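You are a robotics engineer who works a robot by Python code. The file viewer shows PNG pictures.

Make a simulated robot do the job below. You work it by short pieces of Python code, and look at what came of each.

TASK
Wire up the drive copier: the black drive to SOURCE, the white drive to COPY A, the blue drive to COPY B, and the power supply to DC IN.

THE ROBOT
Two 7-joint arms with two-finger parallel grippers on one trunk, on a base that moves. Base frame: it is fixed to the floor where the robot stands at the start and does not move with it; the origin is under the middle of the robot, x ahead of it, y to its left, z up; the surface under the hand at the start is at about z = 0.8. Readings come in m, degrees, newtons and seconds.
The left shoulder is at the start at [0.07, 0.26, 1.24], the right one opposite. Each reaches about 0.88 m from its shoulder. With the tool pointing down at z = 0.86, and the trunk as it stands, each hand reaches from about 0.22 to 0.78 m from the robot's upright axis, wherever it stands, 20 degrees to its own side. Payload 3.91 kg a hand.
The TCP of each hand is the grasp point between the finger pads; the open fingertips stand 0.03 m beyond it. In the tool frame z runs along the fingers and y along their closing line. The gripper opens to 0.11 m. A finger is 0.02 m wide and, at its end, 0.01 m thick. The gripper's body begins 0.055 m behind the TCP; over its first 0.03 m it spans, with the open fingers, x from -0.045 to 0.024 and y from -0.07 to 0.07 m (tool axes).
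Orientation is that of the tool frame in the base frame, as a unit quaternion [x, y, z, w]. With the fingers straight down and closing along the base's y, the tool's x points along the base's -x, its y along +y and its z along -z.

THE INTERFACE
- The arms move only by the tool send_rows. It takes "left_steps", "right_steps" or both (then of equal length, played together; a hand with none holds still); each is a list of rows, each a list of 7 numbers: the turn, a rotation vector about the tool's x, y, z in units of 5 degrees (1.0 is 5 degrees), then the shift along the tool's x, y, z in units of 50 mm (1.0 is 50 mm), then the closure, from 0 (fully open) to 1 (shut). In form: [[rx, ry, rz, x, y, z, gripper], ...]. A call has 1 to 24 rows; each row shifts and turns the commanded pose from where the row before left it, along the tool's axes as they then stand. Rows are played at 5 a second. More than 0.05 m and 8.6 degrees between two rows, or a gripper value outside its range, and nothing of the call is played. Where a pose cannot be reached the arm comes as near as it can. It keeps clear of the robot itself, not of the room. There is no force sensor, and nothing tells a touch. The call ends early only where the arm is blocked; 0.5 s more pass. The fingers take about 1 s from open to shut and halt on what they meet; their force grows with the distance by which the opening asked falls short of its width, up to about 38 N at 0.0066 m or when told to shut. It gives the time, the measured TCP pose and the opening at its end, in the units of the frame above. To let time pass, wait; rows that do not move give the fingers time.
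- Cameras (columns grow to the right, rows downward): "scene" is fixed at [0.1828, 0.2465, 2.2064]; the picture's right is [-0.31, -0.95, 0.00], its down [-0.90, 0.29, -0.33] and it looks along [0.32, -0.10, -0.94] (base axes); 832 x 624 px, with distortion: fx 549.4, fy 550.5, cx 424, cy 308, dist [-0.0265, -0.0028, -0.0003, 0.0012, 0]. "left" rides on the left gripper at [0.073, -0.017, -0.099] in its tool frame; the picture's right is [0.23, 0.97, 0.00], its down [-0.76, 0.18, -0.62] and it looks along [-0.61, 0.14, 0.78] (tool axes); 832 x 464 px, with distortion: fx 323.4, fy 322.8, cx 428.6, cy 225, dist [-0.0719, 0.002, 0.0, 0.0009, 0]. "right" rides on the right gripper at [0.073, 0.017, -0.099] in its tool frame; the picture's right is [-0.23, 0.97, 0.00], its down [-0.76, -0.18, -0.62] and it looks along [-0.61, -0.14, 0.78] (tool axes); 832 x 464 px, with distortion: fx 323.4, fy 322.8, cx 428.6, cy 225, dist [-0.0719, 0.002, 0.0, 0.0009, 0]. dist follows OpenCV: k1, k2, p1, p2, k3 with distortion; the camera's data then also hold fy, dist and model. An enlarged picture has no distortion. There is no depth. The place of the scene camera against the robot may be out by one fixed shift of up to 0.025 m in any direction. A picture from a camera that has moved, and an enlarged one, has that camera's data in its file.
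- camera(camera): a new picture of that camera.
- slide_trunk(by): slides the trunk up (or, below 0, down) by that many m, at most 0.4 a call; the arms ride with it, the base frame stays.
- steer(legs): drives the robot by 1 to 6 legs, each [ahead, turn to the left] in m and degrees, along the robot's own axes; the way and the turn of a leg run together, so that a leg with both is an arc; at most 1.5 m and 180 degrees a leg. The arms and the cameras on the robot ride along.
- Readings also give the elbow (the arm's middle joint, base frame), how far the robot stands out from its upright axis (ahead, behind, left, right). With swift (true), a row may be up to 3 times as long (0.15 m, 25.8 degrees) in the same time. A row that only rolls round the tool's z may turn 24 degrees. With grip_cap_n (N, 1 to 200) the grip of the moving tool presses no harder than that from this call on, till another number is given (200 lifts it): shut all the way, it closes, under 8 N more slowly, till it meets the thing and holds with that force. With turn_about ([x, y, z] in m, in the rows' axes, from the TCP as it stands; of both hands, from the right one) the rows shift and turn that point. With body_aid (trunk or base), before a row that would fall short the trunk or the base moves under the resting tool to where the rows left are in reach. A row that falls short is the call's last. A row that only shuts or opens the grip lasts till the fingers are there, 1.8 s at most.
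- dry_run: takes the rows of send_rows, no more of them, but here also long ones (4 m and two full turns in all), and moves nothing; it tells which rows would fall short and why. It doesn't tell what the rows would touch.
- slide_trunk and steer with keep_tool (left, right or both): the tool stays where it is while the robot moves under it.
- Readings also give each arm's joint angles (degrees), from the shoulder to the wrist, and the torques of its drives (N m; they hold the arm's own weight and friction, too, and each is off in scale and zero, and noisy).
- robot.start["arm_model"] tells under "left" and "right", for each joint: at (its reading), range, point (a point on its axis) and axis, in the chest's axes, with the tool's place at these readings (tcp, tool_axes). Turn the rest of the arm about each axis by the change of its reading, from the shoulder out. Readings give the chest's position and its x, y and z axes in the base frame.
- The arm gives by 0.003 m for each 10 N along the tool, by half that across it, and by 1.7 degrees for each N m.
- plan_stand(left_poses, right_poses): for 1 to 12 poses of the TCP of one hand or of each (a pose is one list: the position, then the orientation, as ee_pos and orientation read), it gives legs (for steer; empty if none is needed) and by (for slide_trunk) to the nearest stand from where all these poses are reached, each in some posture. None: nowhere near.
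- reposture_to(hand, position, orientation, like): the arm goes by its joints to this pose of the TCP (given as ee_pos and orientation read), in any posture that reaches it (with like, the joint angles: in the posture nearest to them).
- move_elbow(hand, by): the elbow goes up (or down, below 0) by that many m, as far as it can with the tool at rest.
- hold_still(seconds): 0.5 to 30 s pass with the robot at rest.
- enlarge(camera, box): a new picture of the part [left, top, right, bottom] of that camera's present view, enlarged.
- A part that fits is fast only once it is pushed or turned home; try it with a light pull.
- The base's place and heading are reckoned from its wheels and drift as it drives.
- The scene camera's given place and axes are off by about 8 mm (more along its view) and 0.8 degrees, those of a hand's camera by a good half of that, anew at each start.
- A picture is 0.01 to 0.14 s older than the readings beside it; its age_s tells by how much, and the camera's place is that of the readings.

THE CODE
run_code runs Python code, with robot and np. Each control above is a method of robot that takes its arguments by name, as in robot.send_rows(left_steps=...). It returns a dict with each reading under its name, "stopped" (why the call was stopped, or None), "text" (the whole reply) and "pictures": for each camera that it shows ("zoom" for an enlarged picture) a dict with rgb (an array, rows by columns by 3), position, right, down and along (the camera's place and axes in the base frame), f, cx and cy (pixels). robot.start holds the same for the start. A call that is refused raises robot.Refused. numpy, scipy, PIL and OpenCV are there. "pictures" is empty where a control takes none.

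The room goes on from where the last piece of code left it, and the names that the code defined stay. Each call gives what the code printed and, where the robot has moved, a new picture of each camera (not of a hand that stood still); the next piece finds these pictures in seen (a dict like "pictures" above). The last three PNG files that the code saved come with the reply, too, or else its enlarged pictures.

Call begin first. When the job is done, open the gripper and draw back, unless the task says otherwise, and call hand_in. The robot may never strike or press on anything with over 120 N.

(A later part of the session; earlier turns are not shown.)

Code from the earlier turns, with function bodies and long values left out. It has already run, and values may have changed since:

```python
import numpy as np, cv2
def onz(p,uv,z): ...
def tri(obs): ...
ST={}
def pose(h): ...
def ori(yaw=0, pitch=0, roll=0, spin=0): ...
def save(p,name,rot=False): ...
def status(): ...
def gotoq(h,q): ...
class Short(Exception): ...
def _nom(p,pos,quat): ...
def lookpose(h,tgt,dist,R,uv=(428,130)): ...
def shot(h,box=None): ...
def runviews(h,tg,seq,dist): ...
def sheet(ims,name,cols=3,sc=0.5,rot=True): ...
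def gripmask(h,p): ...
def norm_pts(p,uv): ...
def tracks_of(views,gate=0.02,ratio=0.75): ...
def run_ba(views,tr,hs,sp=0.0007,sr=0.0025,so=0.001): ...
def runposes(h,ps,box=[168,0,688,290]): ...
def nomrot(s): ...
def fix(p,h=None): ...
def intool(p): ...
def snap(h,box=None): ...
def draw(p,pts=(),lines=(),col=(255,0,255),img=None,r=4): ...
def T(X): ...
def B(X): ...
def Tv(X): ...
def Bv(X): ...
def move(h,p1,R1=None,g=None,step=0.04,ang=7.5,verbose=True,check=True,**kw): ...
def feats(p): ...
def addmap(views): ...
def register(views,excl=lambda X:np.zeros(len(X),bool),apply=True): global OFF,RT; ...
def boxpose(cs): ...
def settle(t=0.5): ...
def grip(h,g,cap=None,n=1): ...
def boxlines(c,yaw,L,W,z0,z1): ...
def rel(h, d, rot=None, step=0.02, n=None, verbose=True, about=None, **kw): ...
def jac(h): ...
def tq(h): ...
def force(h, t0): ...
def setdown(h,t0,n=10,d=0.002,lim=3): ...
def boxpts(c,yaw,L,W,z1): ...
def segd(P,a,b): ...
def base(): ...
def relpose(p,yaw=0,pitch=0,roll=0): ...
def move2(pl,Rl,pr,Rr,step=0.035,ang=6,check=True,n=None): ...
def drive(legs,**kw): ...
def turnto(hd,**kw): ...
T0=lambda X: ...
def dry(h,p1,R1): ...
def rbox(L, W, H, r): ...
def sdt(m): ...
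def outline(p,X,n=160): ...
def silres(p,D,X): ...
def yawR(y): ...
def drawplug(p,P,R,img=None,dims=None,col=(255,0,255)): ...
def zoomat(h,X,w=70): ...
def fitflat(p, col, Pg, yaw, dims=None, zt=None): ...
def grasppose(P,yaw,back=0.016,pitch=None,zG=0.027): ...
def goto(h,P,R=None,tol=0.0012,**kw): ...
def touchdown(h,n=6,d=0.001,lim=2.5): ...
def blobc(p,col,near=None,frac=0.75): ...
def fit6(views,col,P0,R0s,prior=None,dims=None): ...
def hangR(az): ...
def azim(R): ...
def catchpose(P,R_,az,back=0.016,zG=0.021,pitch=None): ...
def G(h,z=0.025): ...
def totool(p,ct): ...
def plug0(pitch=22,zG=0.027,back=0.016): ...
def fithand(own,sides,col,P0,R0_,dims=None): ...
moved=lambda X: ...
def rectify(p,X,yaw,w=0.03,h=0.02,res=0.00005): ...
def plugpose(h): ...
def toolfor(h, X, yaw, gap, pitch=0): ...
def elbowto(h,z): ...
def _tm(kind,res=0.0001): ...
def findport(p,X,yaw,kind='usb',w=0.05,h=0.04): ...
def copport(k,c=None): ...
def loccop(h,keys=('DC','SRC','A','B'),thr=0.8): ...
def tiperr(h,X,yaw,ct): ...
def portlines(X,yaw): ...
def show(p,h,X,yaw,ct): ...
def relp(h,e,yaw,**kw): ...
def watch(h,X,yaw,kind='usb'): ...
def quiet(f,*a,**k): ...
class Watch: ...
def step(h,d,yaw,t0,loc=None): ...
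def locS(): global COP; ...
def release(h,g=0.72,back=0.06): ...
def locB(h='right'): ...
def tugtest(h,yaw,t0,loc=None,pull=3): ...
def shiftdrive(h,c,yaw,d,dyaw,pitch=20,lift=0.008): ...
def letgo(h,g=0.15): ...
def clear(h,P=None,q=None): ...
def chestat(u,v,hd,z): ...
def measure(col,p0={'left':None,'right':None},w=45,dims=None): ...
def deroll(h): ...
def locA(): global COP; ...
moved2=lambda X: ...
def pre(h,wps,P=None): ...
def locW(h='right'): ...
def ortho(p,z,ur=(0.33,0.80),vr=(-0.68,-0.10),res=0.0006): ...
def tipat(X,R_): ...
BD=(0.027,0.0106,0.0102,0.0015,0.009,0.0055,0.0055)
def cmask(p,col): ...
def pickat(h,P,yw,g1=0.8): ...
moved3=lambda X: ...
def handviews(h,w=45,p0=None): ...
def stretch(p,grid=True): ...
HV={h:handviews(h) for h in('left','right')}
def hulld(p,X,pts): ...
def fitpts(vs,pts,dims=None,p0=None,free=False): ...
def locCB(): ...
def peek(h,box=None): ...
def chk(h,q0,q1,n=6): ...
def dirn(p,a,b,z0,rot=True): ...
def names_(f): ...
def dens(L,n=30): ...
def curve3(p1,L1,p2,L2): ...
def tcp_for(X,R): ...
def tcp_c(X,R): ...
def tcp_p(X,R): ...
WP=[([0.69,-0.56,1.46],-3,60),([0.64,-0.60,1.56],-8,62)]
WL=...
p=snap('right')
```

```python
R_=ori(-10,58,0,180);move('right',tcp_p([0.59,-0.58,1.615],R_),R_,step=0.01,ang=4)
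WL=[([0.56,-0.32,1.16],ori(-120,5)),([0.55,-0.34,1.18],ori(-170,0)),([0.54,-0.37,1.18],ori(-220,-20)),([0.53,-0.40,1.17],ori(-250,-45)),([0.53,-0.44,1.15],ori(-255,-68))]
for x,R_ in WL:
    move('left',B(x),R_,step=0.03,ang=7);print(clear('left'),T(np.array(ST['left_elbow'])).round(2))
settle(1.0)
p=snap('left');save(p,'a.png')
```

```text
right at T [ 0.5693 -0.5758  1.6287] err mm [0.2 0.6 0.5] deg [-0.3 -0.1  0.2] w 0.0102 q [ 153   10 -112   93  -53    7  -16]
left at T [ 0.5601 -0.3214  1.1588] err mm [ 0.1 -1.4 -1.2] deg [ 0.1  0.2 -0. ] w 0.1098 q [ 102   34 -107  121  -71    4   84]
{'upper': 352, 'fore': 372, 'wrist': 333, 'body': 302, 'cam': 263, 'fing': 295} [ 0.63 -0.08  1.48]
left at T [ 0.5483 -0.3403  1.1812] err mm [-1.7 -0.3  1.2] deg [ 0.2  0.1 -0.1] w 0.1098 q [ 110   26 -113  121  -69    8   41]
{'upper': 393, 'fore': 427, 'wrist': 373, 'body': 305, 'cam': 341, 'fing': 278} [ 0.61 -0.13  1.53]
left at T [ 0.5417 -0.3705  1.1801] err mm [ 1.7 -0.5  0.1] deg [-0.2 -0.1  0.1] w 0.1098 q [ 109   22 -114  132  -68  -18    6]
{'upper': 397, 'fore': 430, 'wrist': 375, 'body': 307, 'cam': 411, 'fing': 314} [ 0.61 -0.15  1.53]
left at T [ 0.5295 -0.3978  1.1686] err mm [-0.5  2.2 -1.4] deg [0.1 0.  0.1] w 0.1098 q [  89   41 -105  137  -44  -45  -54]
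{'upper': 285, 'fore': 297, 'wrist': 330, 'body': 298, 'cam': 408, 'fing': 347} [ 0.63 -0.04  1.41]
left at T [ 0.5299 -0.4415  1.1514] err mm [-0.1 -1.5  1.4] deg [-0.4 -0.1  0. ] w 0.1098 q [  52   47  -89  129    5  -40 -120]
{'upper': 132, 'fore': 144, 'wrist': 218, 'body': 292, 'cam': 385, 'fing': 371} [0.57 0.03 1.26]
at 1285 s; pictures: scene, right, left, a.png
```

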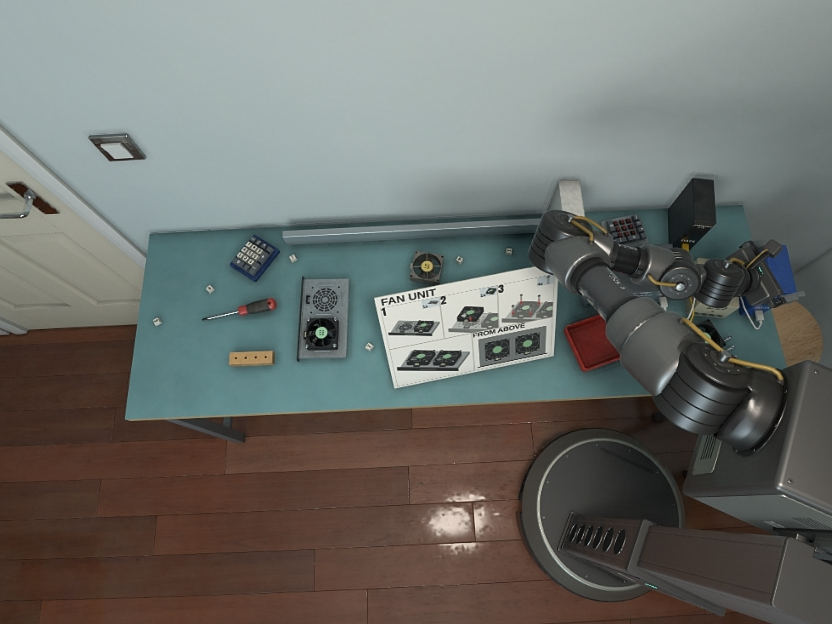

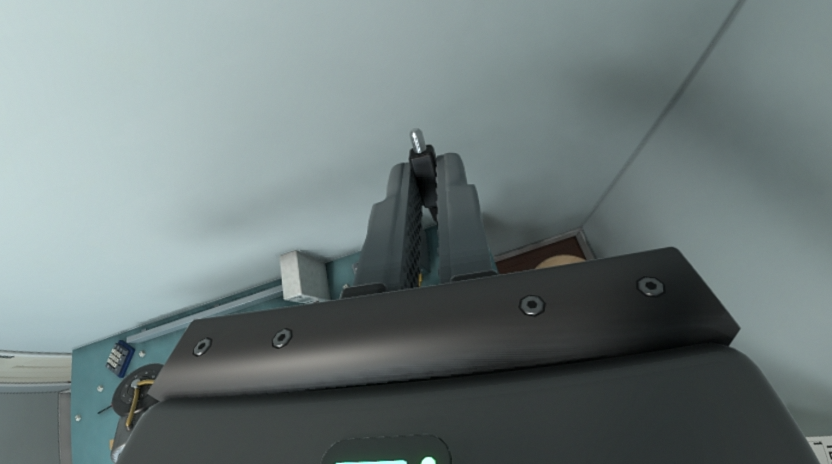

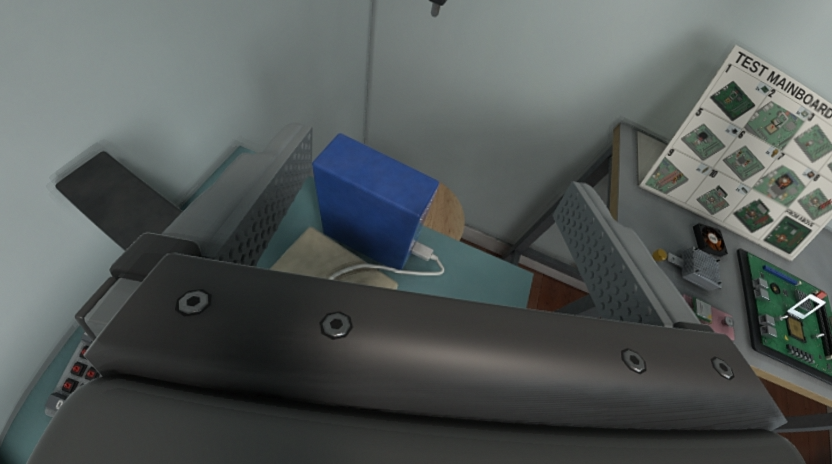

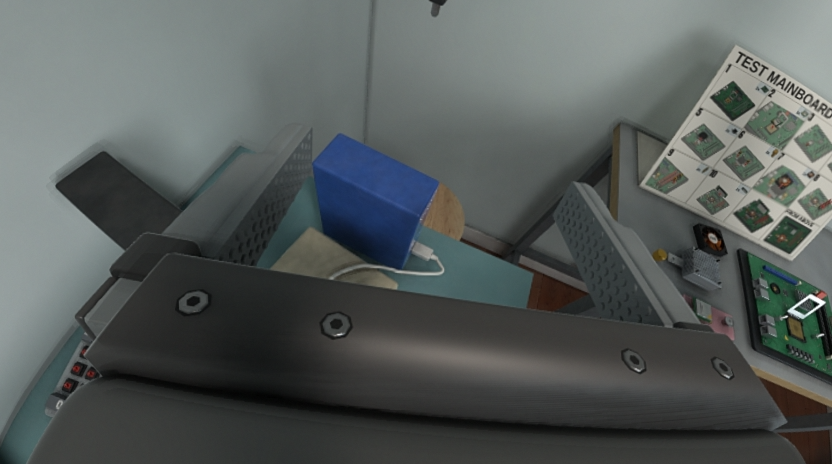

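```python
RL=ori(-255,-68)
move('left',B([0.53,-0.46,1.215]),RL,step=0.02);settle(1.0)
V1=snap('left')
move('left',B([0.585,-0.46,1.215]),RL,step=0.02);settle(1.0)
V2=snap('left')
save(stretch(V1),'a.png');save(stretch(V2),'b.png');print(clear('left'))
```

```text
left at T [ 0.5308 -0.4605  1.2145] err mm [ 0.8 -0.5 -0.5] deg [ 0.1 -0.1  0.1] w 0.1098 q [  67   44  -89  134   -9  -46 -100]
left at T [ 0.5858 -0.4598  1.2154] err mm [0.8 0.2 0.4] deg [0.2 0.3 0.1] w 0.1098 q [ 70  47 -88 126 -12 -35 -98]
{'upper': 200, 'fore': 212, 'wrist': 275, 'body': 331, 'cam': 428, 'fing': 409}
at 1290 s; pictures: scene, left, a.png, b.png
```

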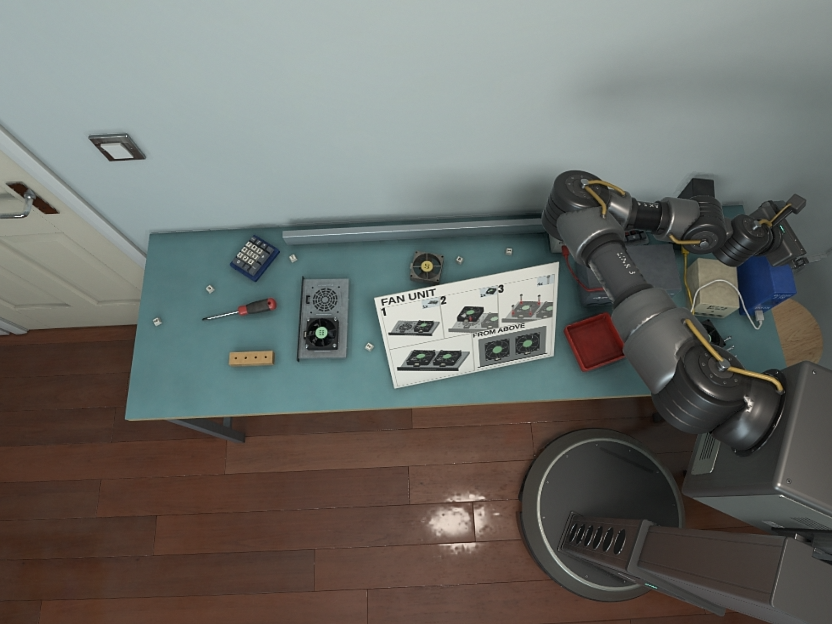

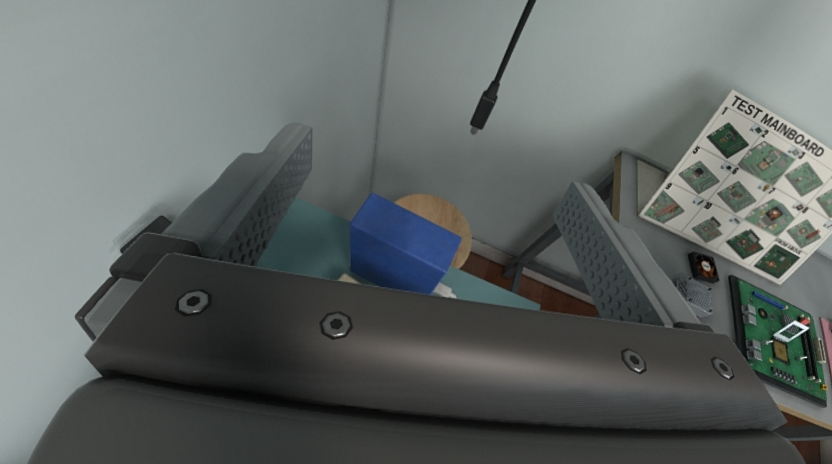

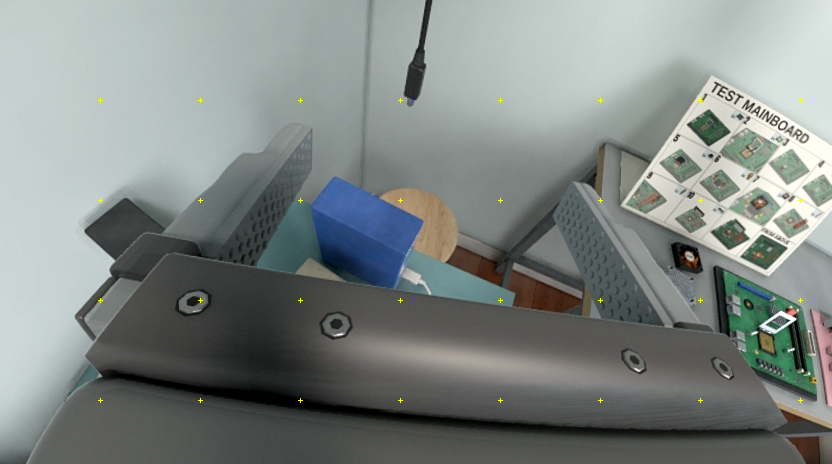

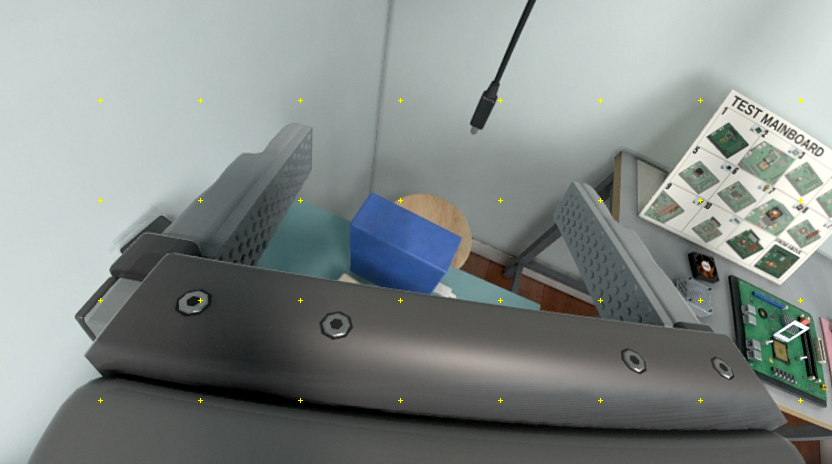

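```python
tip,e=tri([(V1,(410,106)),(V2,(472,135))]);rear,e2=tri([(V1,(421,50)),(V2,(496,82))])
print(T(tip),e,T(rear),e2,np.linalg.norm(tip-rear))
z=zoomat('left',(tip+rear)/2,w=55);save(stretch(z),'a.png');Z2=z
settle(0.7)
z=zoomat('left',(tip+rear)/2,w=55);save(stretch(z),'b.png')
```

```text
[ 0.5843 -0.5954  1.1344] [0.0005375739138611257, 0.0005375739138608421] [ 0.5844 -0.5965  1.1833] [0.0003051120194362283, 0.00030511201943677523] 0.048957976818343955
at 1291 s; pictures: scene, a.png, b.png
```

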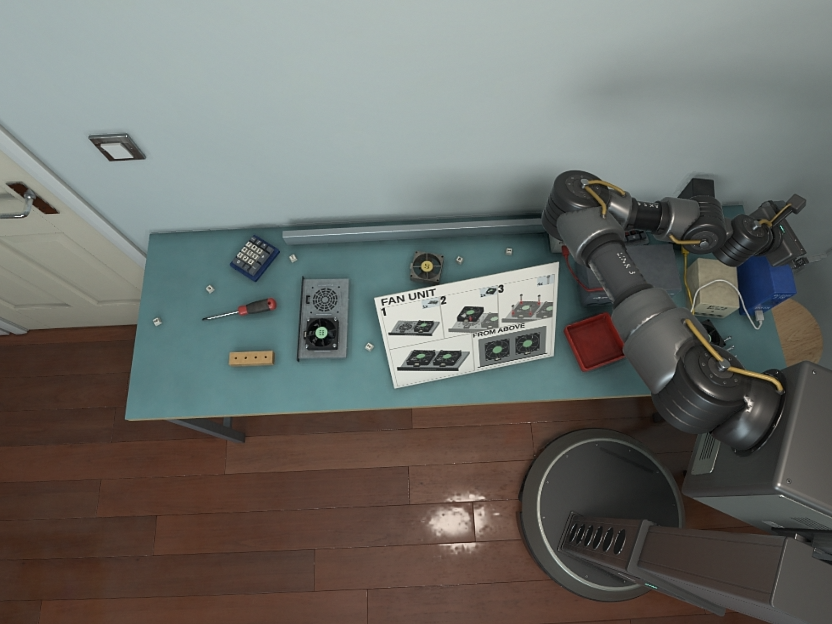

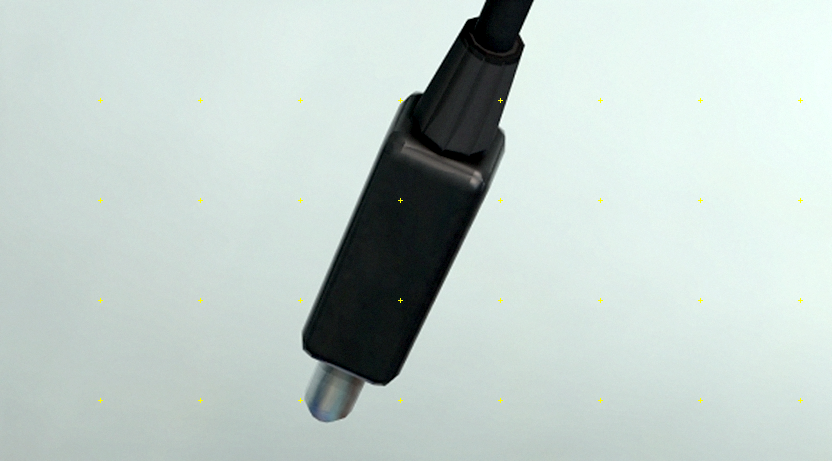

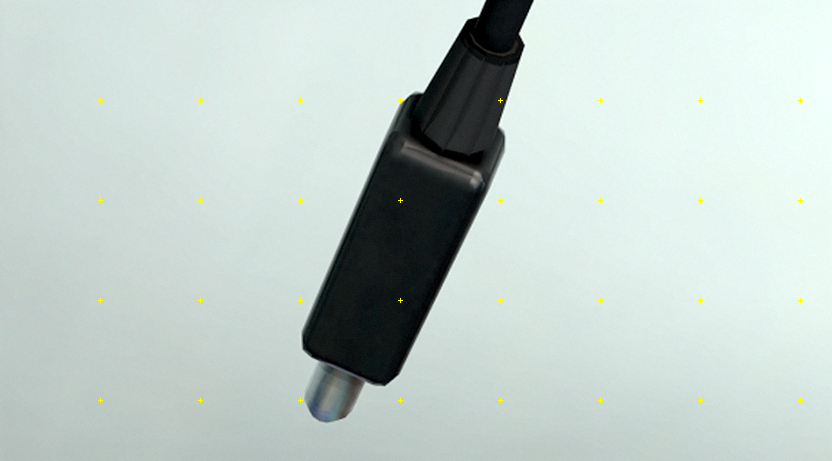

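```python
a=T(onz(Z2,(400,143),1.170));b=T(onz(Z2,(482,182),1.170));d=b-a
print(a,b,np.linalg.norm(d),np.degrees(np.arctan2(d[1],d[0])))
az=np.degrees(np.arctan2(d[1],d[0]))+90;az=(az+180)%360-180;print(az)
RL=ori(az,68,0,180)
Pf=tip+np.array([0,0,0.009])
Gc=Pf+np.array([0,0,0.017])-RL[:,2]*0.021
fw=Bv([np.cos(np.radians(az)),np.sin(np.radians(az)),0])
pre('left',[(Gc-0.05*fw,RL),(Gc,RL)])
```

```text
[ 0.5881 -0.5949  1.17  ] [ 0.5794 -0.5945  1.17  ] 0.008765161333111572 176.99836663039883
-93.00163336960117
[ 0.588 -0.526  1.168] [  59   37  -74  105  -23  -10 -113] 0.0 39 [ 0.6  -0.04  1.26] {'upper': 141, 'fore': 156, 'wrist': 286, 'body': 388, 'cam': 463, 'fing': 473}
[ 0.585 -0.576  1.168] [  62   30  -78   99  -21  -11 -112] 0.0 45 [ 0.6  -0.09  1.27] {'upper': 159, 'fore': 174, 'wrist': 327, 'body': 437, 'cam': 508, 'fing': 522}
at 1291 s; pictures: none, as the robot has not moved
```

```python
move('left',Gc-0.09*fw+[0,0,0.01],RL,g=0.6,step=0.02)
goto('left',Gc-0.04*fw,RL,step=0.012);print(clear('left'))
Rp=hangR(az)
z=zoomat('left',Pf+[0,0,0.012],w=70);Z3=z
save(drawplug(z,Pf,Rp,img=stretch(z),dims=BD),'a.png')
print(Tv(Rp))
```

```text
left at T [ 0.5878 -0.4856  1.1779] err mm [-2.2  0.5 -0.3] deg [ 0.1 -0.  -0.2] w 0.0439 q [  69   44  -90  111  -12   -8 -108]
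left at T [ 0.5886 -0.5365  1.1675] err mm [ 1.2 -0.4 -0.7] w 0.0439 q [  69   36  -90  104  -12   -9 -108]
{'upper': 184, 'fore': 199, 'wrist': 295, 'body': 398, 'cam': 471, 'fing': 483}
[[-0.2242  0.9321 -0.2845]
 [ 0.0665 -0.2766 -0.9587]
 [-0.9723 -0.2339  0.    ]]
at 1294 s; pictures: scene, left, a.png
```

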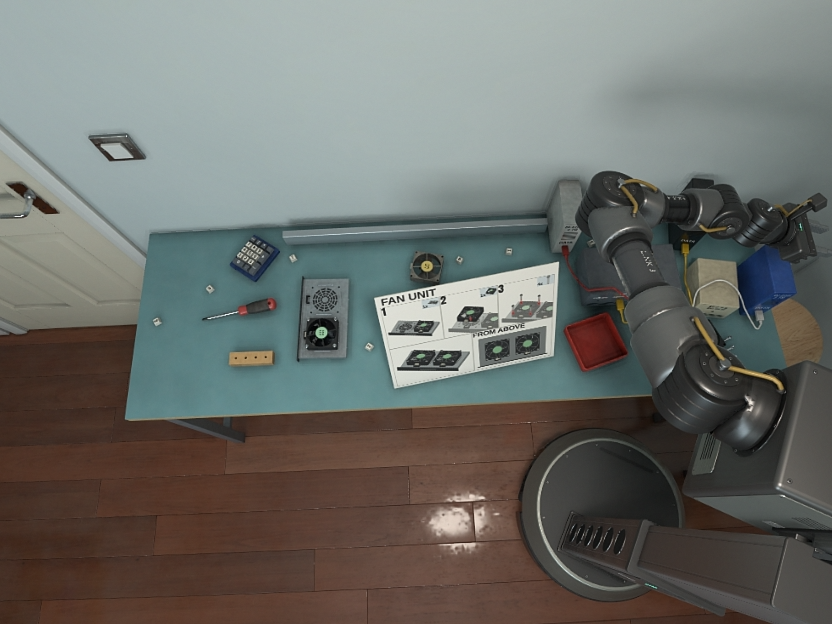

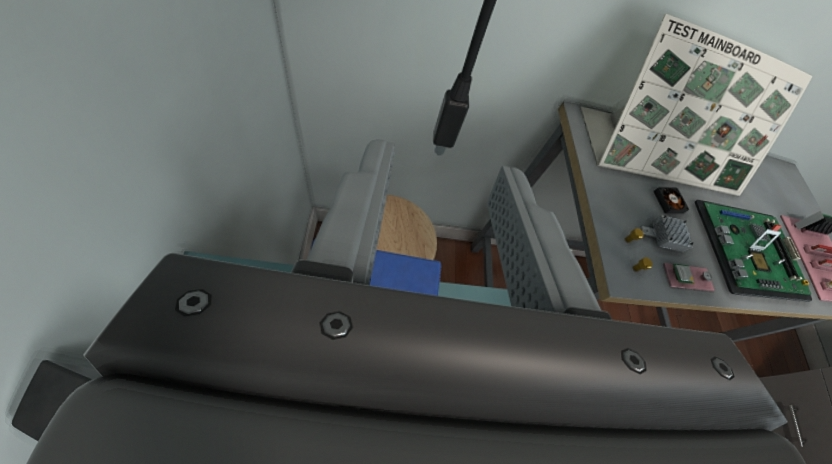

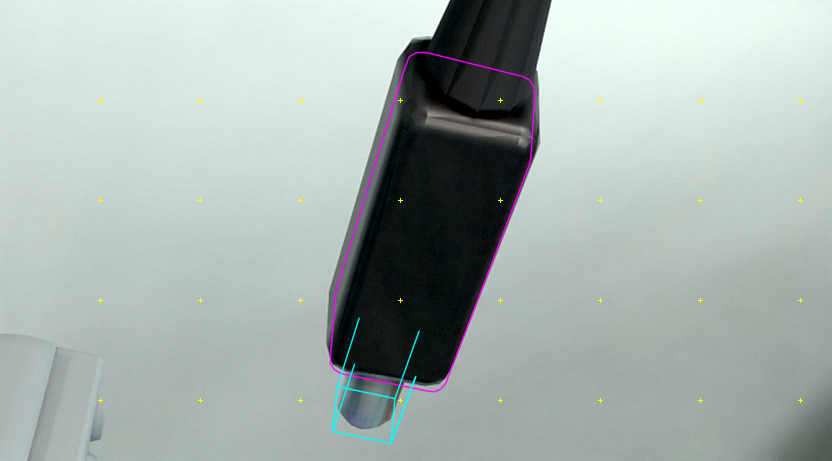

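```python
Gc2=Gc+np.array([0,0,0.001])
goto('left',Gc2,RL,step=0.01)
grip('left',0.8);settle()
p=snap('left');save(p,'a.png')
grip('left',0.87);grip('left',1.0);settle()
print(ST['left_width'])
z=zoomat('left',Pf+[0,0,0.008],w=70);save(stretch(z),'b.png')
```

```text
left at T [ 0.5851 -0.5754  1.1689] err mm [-0.3  0.6 -0.3] w 0.0439 q [  70   30  -89   99  -13   -9 -107]
left width 0.0221 None
left width 0.014 None
left width 0.0096 None
0.0096
at 1300 s; pictures: scene, left, a.png, b.png
```

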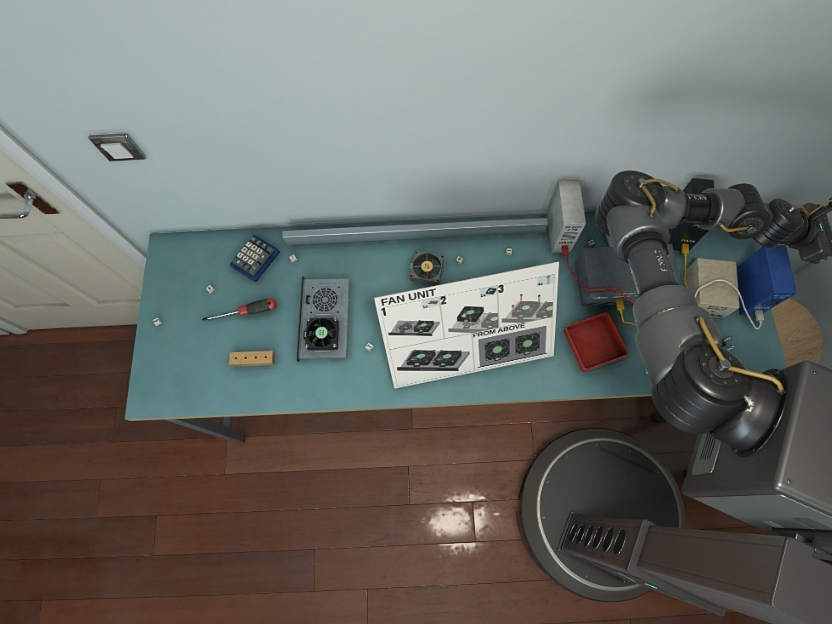

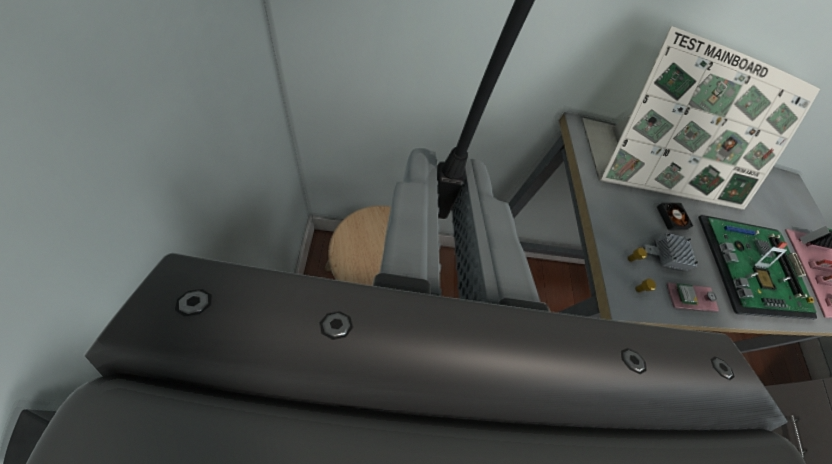

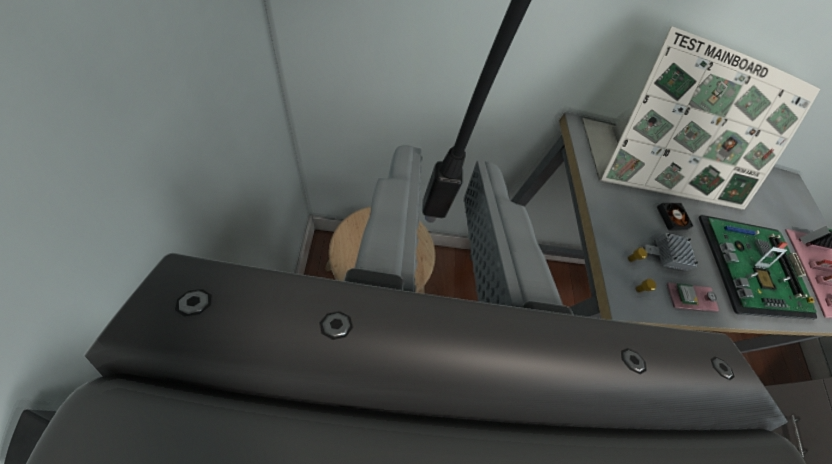

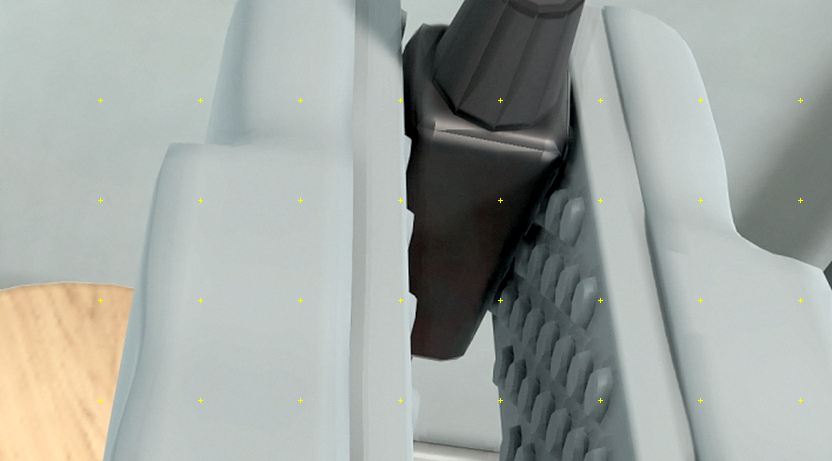

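```python
def RR(az,p): return ori(az,p,0,180)
pre('right',[(tcp_p([0.55,-0.74,1.46],RR(-15,45)),RR(-15,45)),(tcp_p([0.53,-0.74,1.32],RR(-15,25)),RR(-15,25)),(tcp_p([0.53,-0.68,1.28],RR(-10,10)),RR(-10,10))])
print()
WL=[([0.57,-0.50,1.24],RR(-85,45)),([0.56,-0.46,1.28],RR(-65,20)),([0.56,-0.44,1.28],ori(-190,0)),([0.56,-0.44,1.28],ori(-130,10)),([0.55,-0.44,1.28],ori(-75,25))]
pre('left',[(B(x),R) for x,R in WL])
```

```text
[ 0.533 -0.735  1.478] [ 134   29 -108  102  -63   -1  -28] 0.0 21 [ 0.15 -0.81  1.66] {'upper': 825, 'fore': 897, 'wrist': 835, 'body': 769, 'cam': 890, 'fing': 806}
[ 0.52  -0.737  1.343] [ 125   26 -115  100  -63    8  -29] 0.0 21 [ 0.2  -0.81  1.61] {'upper': 825, 'fore': 840, 'wrist': 783, 'body': 719, 'cam': 825, 'fing': 752}
[ 0.526 -0.679  1.305] [ 123   14 -119   91  -63   23  -31] 0.0 21 [ 0.26 -0.76  1.61] {'upper': 825, 'fore': 776, 'wrist': 723, 'body': 661, 'cam': 751, 'fing': 684}

[ 0.57 -0.5   1.24] [ 91  33 -89 116 -49 -17 -70] 0.0 28 [ 0.63 -0.09  1.43] {'upper': 310, 'fore': 326, 'wrist': 427, 'body': 427, 'cam': 528, 'fing': 486}
[ 0.56 -0.46  1.28] [ 119   19 -110  114  -59    4  -30] 0.0 25 [ 0.58 -0.16  1.59] {'upper': 433, 'fore': 502, 'wrist': 490, 'body': 438, 'cam': 556, 'fing': 477}
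[ 0.56 -0.44  1.28] [ 124   11 -119  102  -62   28   18] 0.0 22 [ 0.56 -0.21  1.62] {'upper': 447, 'fore': 544, 'wrist': 509, 'body': 444, 'cam': 503, 'fing': 449}
[ 0.56 -0.44  1.28] [ 120   18 -113  103  -60   27   76] 0.0 24 [ 0.58 -0.16  1.59] {'upper': 435, 'fore': 506, 'wrist': 493, 'body': 448, 'cam': 427, 'fing': 454}
[ 0.55 -0.44  1.28] [ 116   27 -105  121  -59   -1  140] 0.0 23 [ 0.6  -0.12  1.57] {'upper': 417, 'fore': 468, 'wrist': 463, 'body': 442, 'cam': 404, 'fing': 465}
at 1300 s; pictures: none, as the robot has not moved
```

```python
move('right',tcp_p([0.55,-0.74,1.46],RR(-15,45)),RR(-15,45),step=0.02,ang=4)
move2(B([0.57,-0.52,1.24]),RR(-85,45),tcp_p([0.53,-0.76,1.34],RR(-15,25)),RR(-15,25),step=0.02,ang=4)
move2(B([0.56,-0.46,1.28]),RR(-65,20),tcp_p([0.53,-0.72,1.28],RR(-10,15)),RR(-10,15),step=0.02,ang=4)
settle();status()
save(snap('left'),'a.png');save(snap('right'),'b.png')
```

```text
right at T [ 0.5318 -0.7328  1.4773] err mm [-1.1  2.6 -0.4] deg [-0.1  0.1  0.2] w 0.0102 q [ 142   26 -122  104  -52    3  -24]
left at T [ 0.5701 -0.5181  1.2402] err [0.1 1.9 0.2] w 0.0096 q [ 92  30 -91 114 -48 -18 -69] elb [ 0.63 -0.11  1.43]
right at T [ 0.5188 -0.7578  1.3622] err [-1.  -0.6 -0.5] w 0.0102 q [ 132   25 -125   97  -56   14  -30] elb [ 0.18 -0.8   1.64]
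left at T [ 0.5593 -0.461   1.2788] err [-0.7 -1.  -1.2] w 0.0096 q [110  21 -96 114 -72   1 -32] elb [ 0.6  -0.16  1.55]
right at T [ 0.5241 -0.7185  1.3046] err [0.5 0.4 0.5] w 0.0102 q [ 125   19 -125   94  -56   19  -32] elb [ 0.23 -0.78  1.62]
left [ 0.5592 -0.4614  1.2791] 0.0096 [110.3, 20.8, -96.2, 113.5, -72.5, 1.0, -32.3] elbow [ 0.6029 -0.1608  1.5456]
right [ 0.5239 -0.7186  1.3046] 0.0102 [125.2, 18.6, -124.7, 94.1, -56.2, 19.0, -32.3] elbow [ 0.2343 -0.7804  1.6188]
[0.0257, -0.2989, -41.9] [0.0304, -0.3007, 1.4226] [-0.932, 0.008] [0.675, 0.284, 0.427, 0.435]
at 1308 s; pictures: scene, right, left, a.png, b.png
```

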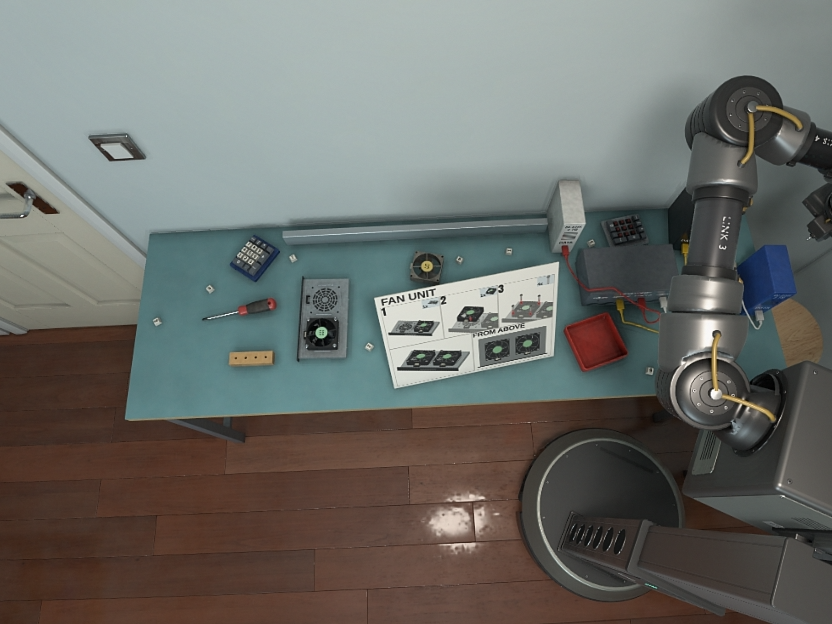

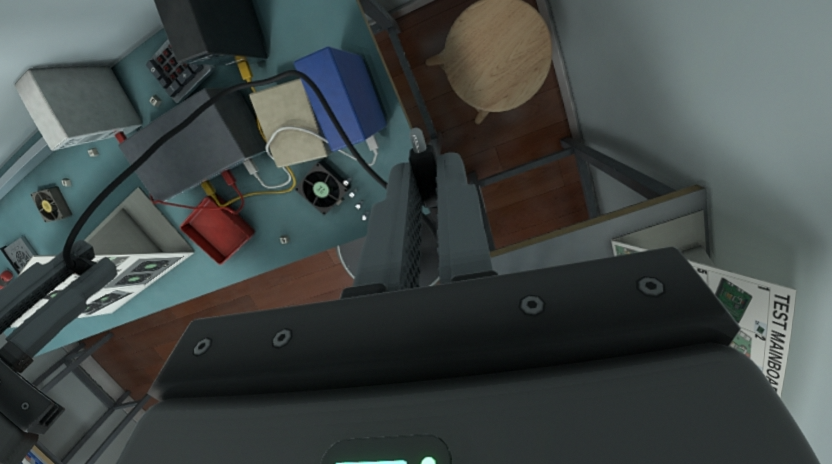

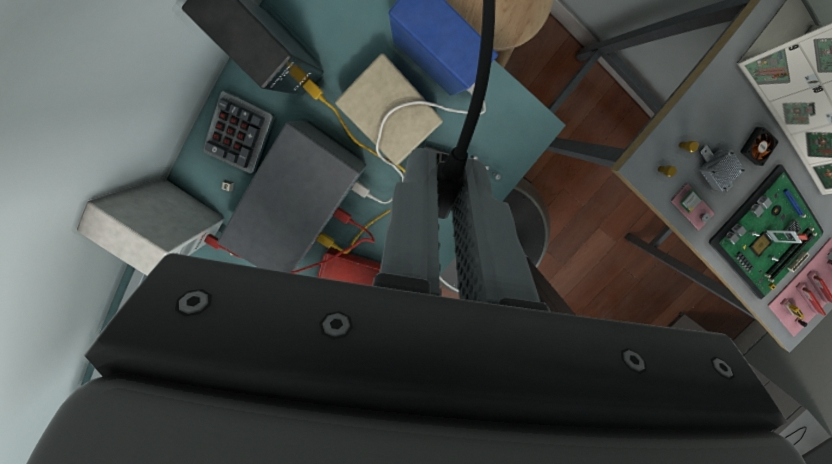

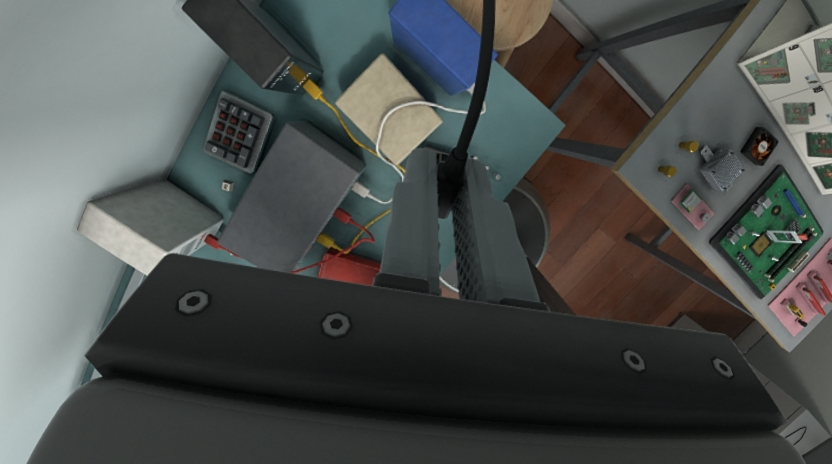

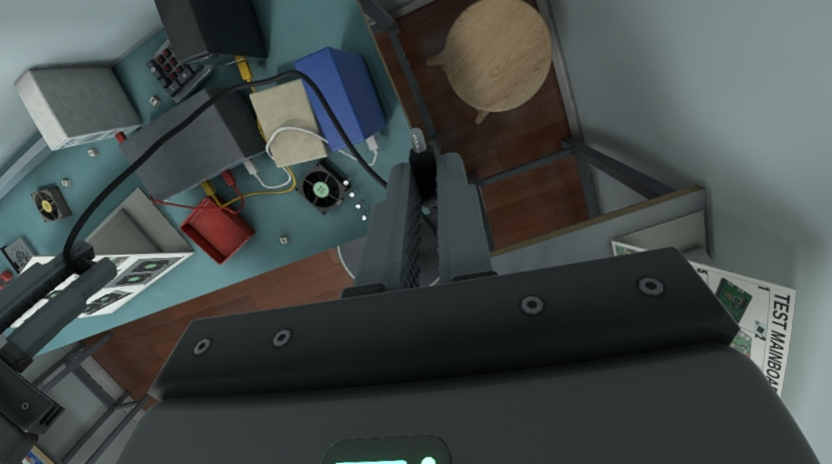

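```python
pre('left',[(B([0.56,-0.50,1.38]),ori(-80,30,0,s)) for s in (180,120,60,10)])
pre('right',[(tcp_p([0.52,-0.70,1.15],RR(-10,10)),RR(-10,10))])
move2(B([0.56,-0.50,1.38]),RR(-80,30),tcp_p([0.52,-0.70,1.15],RR(-10,10)),RR(-10,10),step=0.02,ang=4)
ims=[]
for s in (120,70,20):
    move('left',B([0.56,-0.50,1.38]),ori(-80,30,0,s),ang=6);settle()
    ims+= [snap('left')['rgb'],snap('right')['rgb']]
sheet(ims,'a.png',cols=2,sc=0.7,rot=False)
```

```text
[ 0.56 -0.5   1.38] [ 124   22 -102  109  -57   11  -47] 0.0 27 [ 0.58 -0.13  1.62] {'upper': 440, 'fore': 522, 'wrist': 561, 'body': 531, 'cam': 642, 'fing': 567}
[ 0.56 -0.5   1.38] [ 124   22 -102  109  -57   11   13] 0.0 27 [ 0.58 -0.13  1.62] {'upper': 440, 'fore': 522, 'wrist': 561, 'body': 505, 'cam': 579, 'fing': 558}
[ 0.56 -0.5   1.38] [ 124   22 -101  109  -57   11   73] 0.0 27 [ 0.58 -0.13  1.62] {'upper': 440, 'fore': 522, 'wrist': 561, 'body': 518, 'cam': 503, 'fing': 559}
[ 0.56 -0.5   1.38] [ 123   22 -100  108  -58   11  122] 0.0 26 [ 0.58 -0.13  1.62] {'upper': 439, 'fore': 518, 'wrist': 561, 'body': 561, 'cam': 490, 'fing': 570}
[ 0.516 -0.699  1.175] [ 107   19 -117   93  -62    6  -34] 0.0 22 [ 0.28 -0.8   1.51] {'upper': 824, 'fore': 738, 'wrist': 689, 'body': 638, 'cam': 720, 'fing': 676}
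left at T [ 0.5606 -0.499   1.38  ] err [0.6 1.  0. ] w 0.0096 q [120  23 -94 108 -63  10 -49] elb [ 0.59 -0.14  1.6 ]
right at T [ 0.5163 -0.6999  1.1742] err [ 0.6 -0.7 -0.4] w 0.0102 q [ 112   16 -128   94  -52   10  -30] elb [ 0.28 -0.78  1.54]
left at T [ 0.5608 -0.5021  1.3814] err mm [ 0.8 -2.1  1.4] deg [-0.1  0.  -0.2] w 0.0097 q [115  23 -88 107 -69   8   9]
left at T [ 0.5592 -0.4998  1.3792] err mm [-0.8  0.2 -0.8] deg [ 0.1 -0.2  0.1] w 0.0098 q [115  23 -88 108 -69   8  60]
left at T [ 0.5606 -0.499   1.3794] err mm [ 0.6  1.  -0.6] deg [-0.2  0.1  0.4] w 0.0098 q [115  23 -87 108 -70   7 110]
at 1318 s; pictures: scene, right, left, a.png
```

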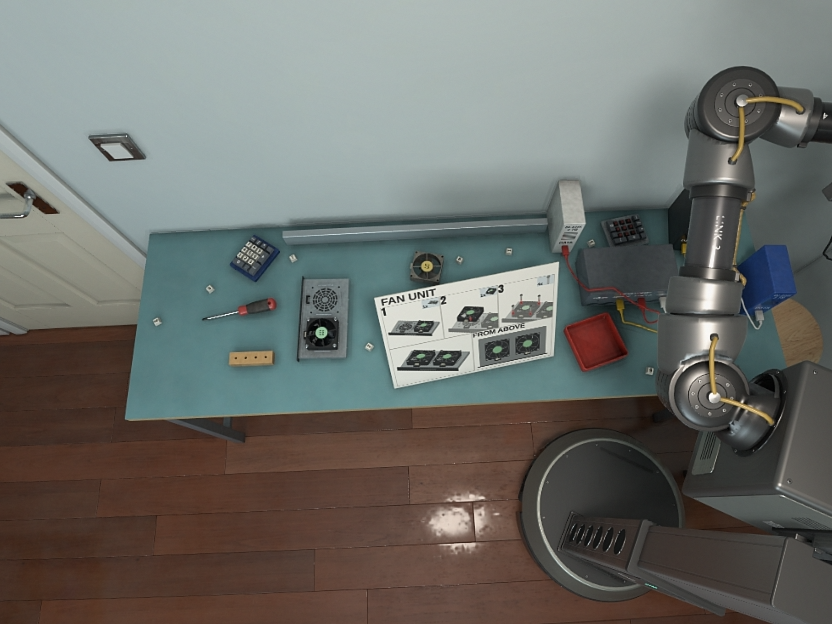

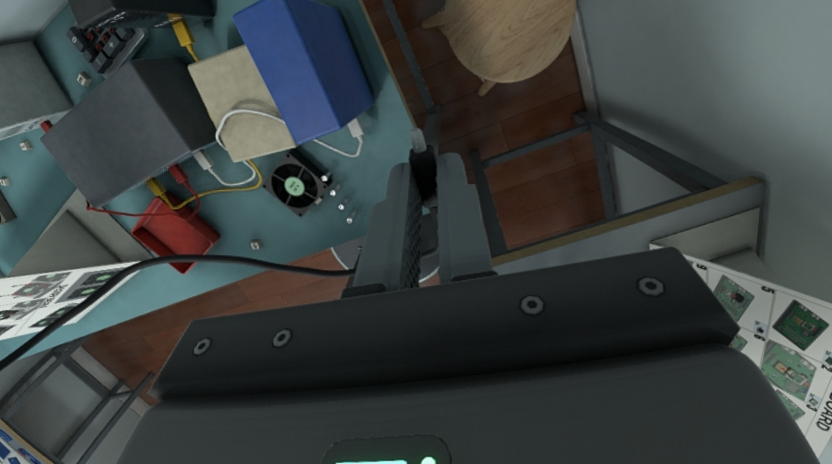

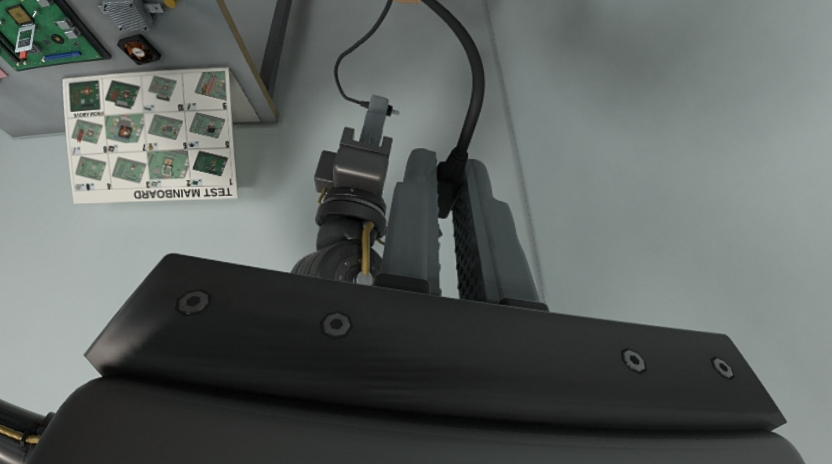

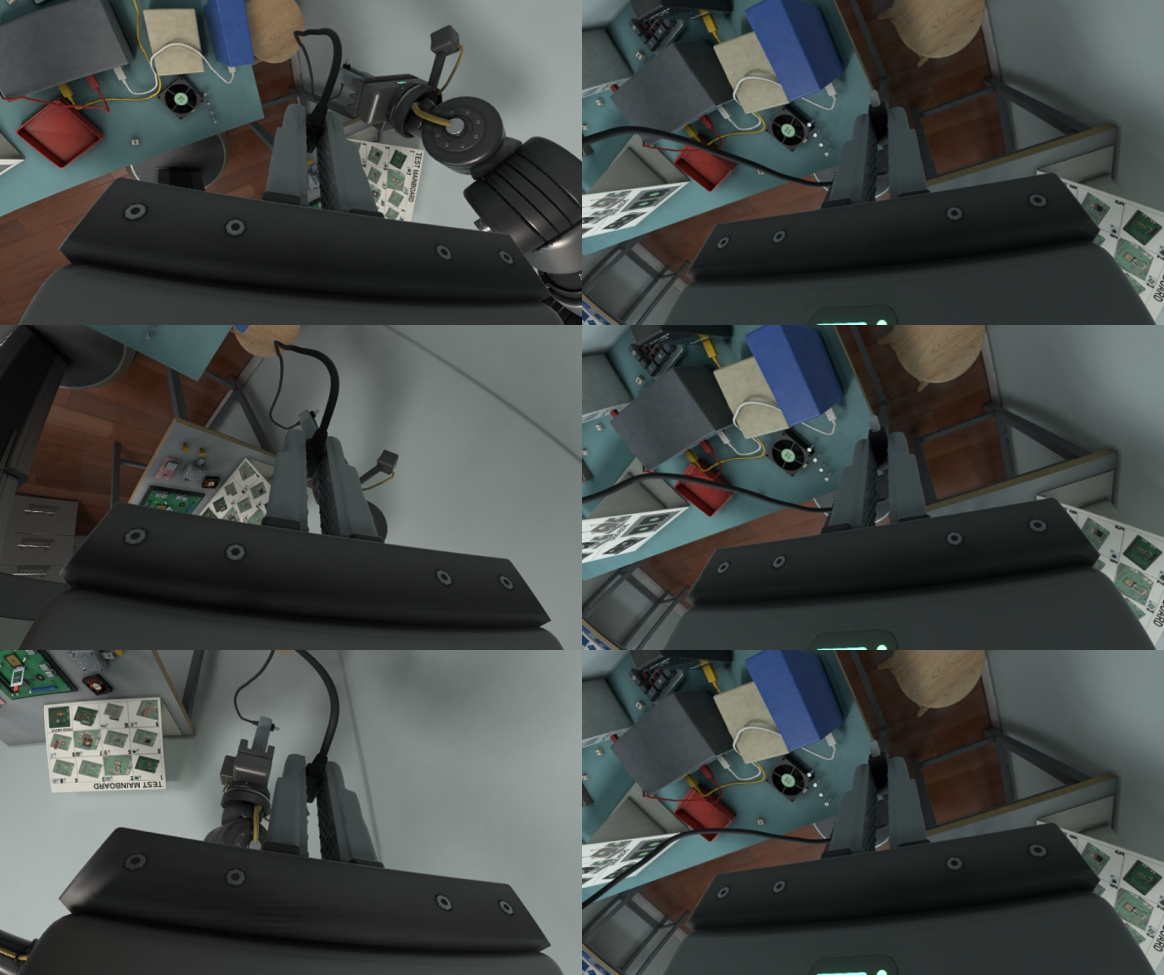

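```python
PLm,RLm=relpose([0.52,0.07,1.27],-35,25)
PRm,RRm=relpose([0.52,-0.08,1.28],70,30)
Pm,Rm_=relpose([0.54,-0.14,1.22],135,10)
pre('left',[(PLm,RLm)]);pre('right',[(Pm,Rm_),(PRm,RRm)])
print(T(PLm),T(PRm))
P1=(pose('left')[0]+PLm)/2
move2(P1,RLm,Pm,Rm_,step=0.02,ang=5)
move2(PLm,RLm,PRm,RRm,step=0.02,ang=5);settle()
```

```text
[ 0.555 -0.472  1.27 ] [ 115   20 -107  117  -61   -4  153] 0.0 19 [ 0.59 -0.16  1.57] {'upper': 425, 'fore': 483, 'wrist': 485, 'body': 454, 'cam': 435, 'fing': 487}
[ 0.473 -0.666  1.22 ] [ 113   18 -119   93  -62   29   31] 0.0 22 [ 0.26 -0.79  1.55] {'upper': 826, 'fore': 759, 'wrist': 702, 'body': 641, 'cam': 773, 'fing': 658}
[ 0.484 -0.604  1.28 ] [108  31 -99 113 -55   7 107] 0.0 29 [ 0.21 -0.85  1.52] {'upper': 826, 'fore': 797, 'wrist': 695, 'body': 622, 'cam': 721, 'fing': 606}
[ 0.5553 -0.472   1.27  ] [ 0.484 -0.604  1.28 ]
left at T [ 0.5568 -0.4852  1.3255] err [-1.1  0.3  0.8] w 0.0098 q [117  19 -98 112 -69   2 151] elb [ 0.59 -0.16  1.59]
right at T [ 0.4711 -0.6667  1.2208] err [-2.  -0.3  0.8] w 0.0102 q [ 111   19 -115   93  -67   28   30] elb [ 0.27 -0.8   1.54]
left at T [ 0.5551 -0.471   1.2698] err [-0.1  1.1 -0.2] w 0.0096 q [ 111   20 -100  117  -67   -5  152] elb [ 0.6  -0.16  1.55]
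right at T [ 0.4839 -0.6043  1.2807] err [-0.  -0.3  0.7] w 0.0102 q [106  31 -95 113 -58   6 106] elb [ 0.22 -0.85  1.51]
at 1326 s; pictures: scene, right, left
```

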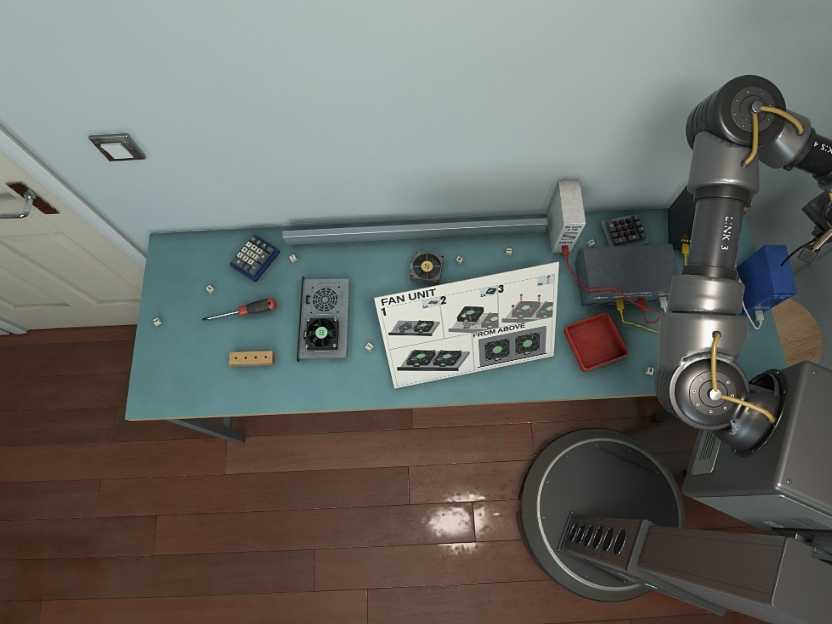

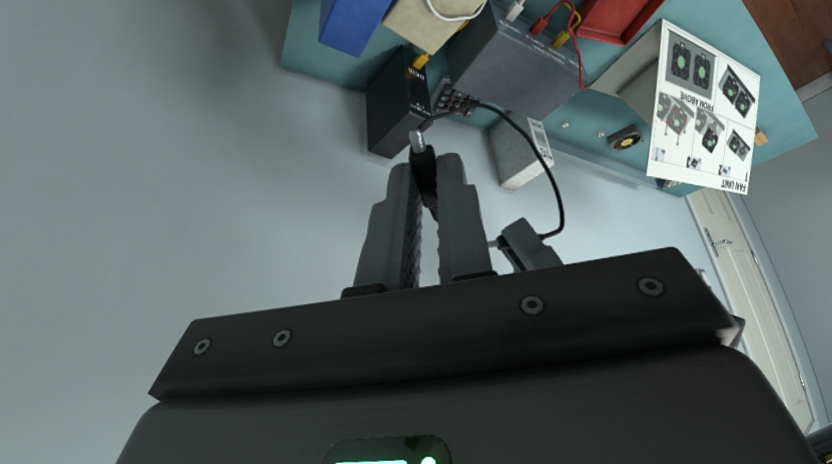

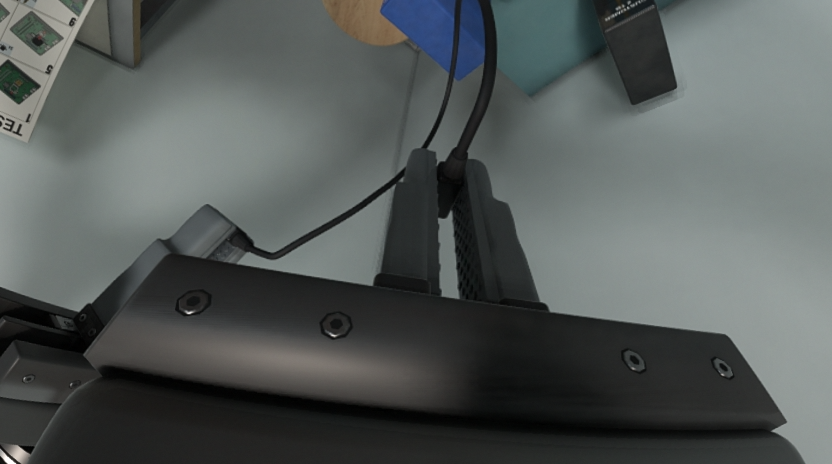

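```python
PRm,RRm=relpose([0.535,-0.07,1.28],62,36)
move('right',PRm,RRm,step=0.02,ang=5);settle(1.0)
HV['left']=handviews('left',w=45,p0=plug0(22,0.021,0.017))
vs=HV['left'];print(len(vs))
P0,R0=plug0(22,0.021,0.017);print(P0,R0)
for i,v in enumerate(vs):
    save(drawplug(v,P0,R0,img=stretch(v),dims=BD),'abc'[i]+'.png')
```

```text
right at T [ 0.5024 -0.6009  1.2787] err mm [ 0.5  1.5 -1.3] deg [ 0.1 -0.2 -0.2] w 0.0102 q [103  32 -93 115 -55  -3 113]
2
[-0.0158  0.      0.0274] [[-0.9272  0.     -0.3746]
 [ 0.      1.      0.    ]
 [ 0.3746  0.     -0.9272]]
at 1328 s; pictures: scene, right, a.png, b.png
```

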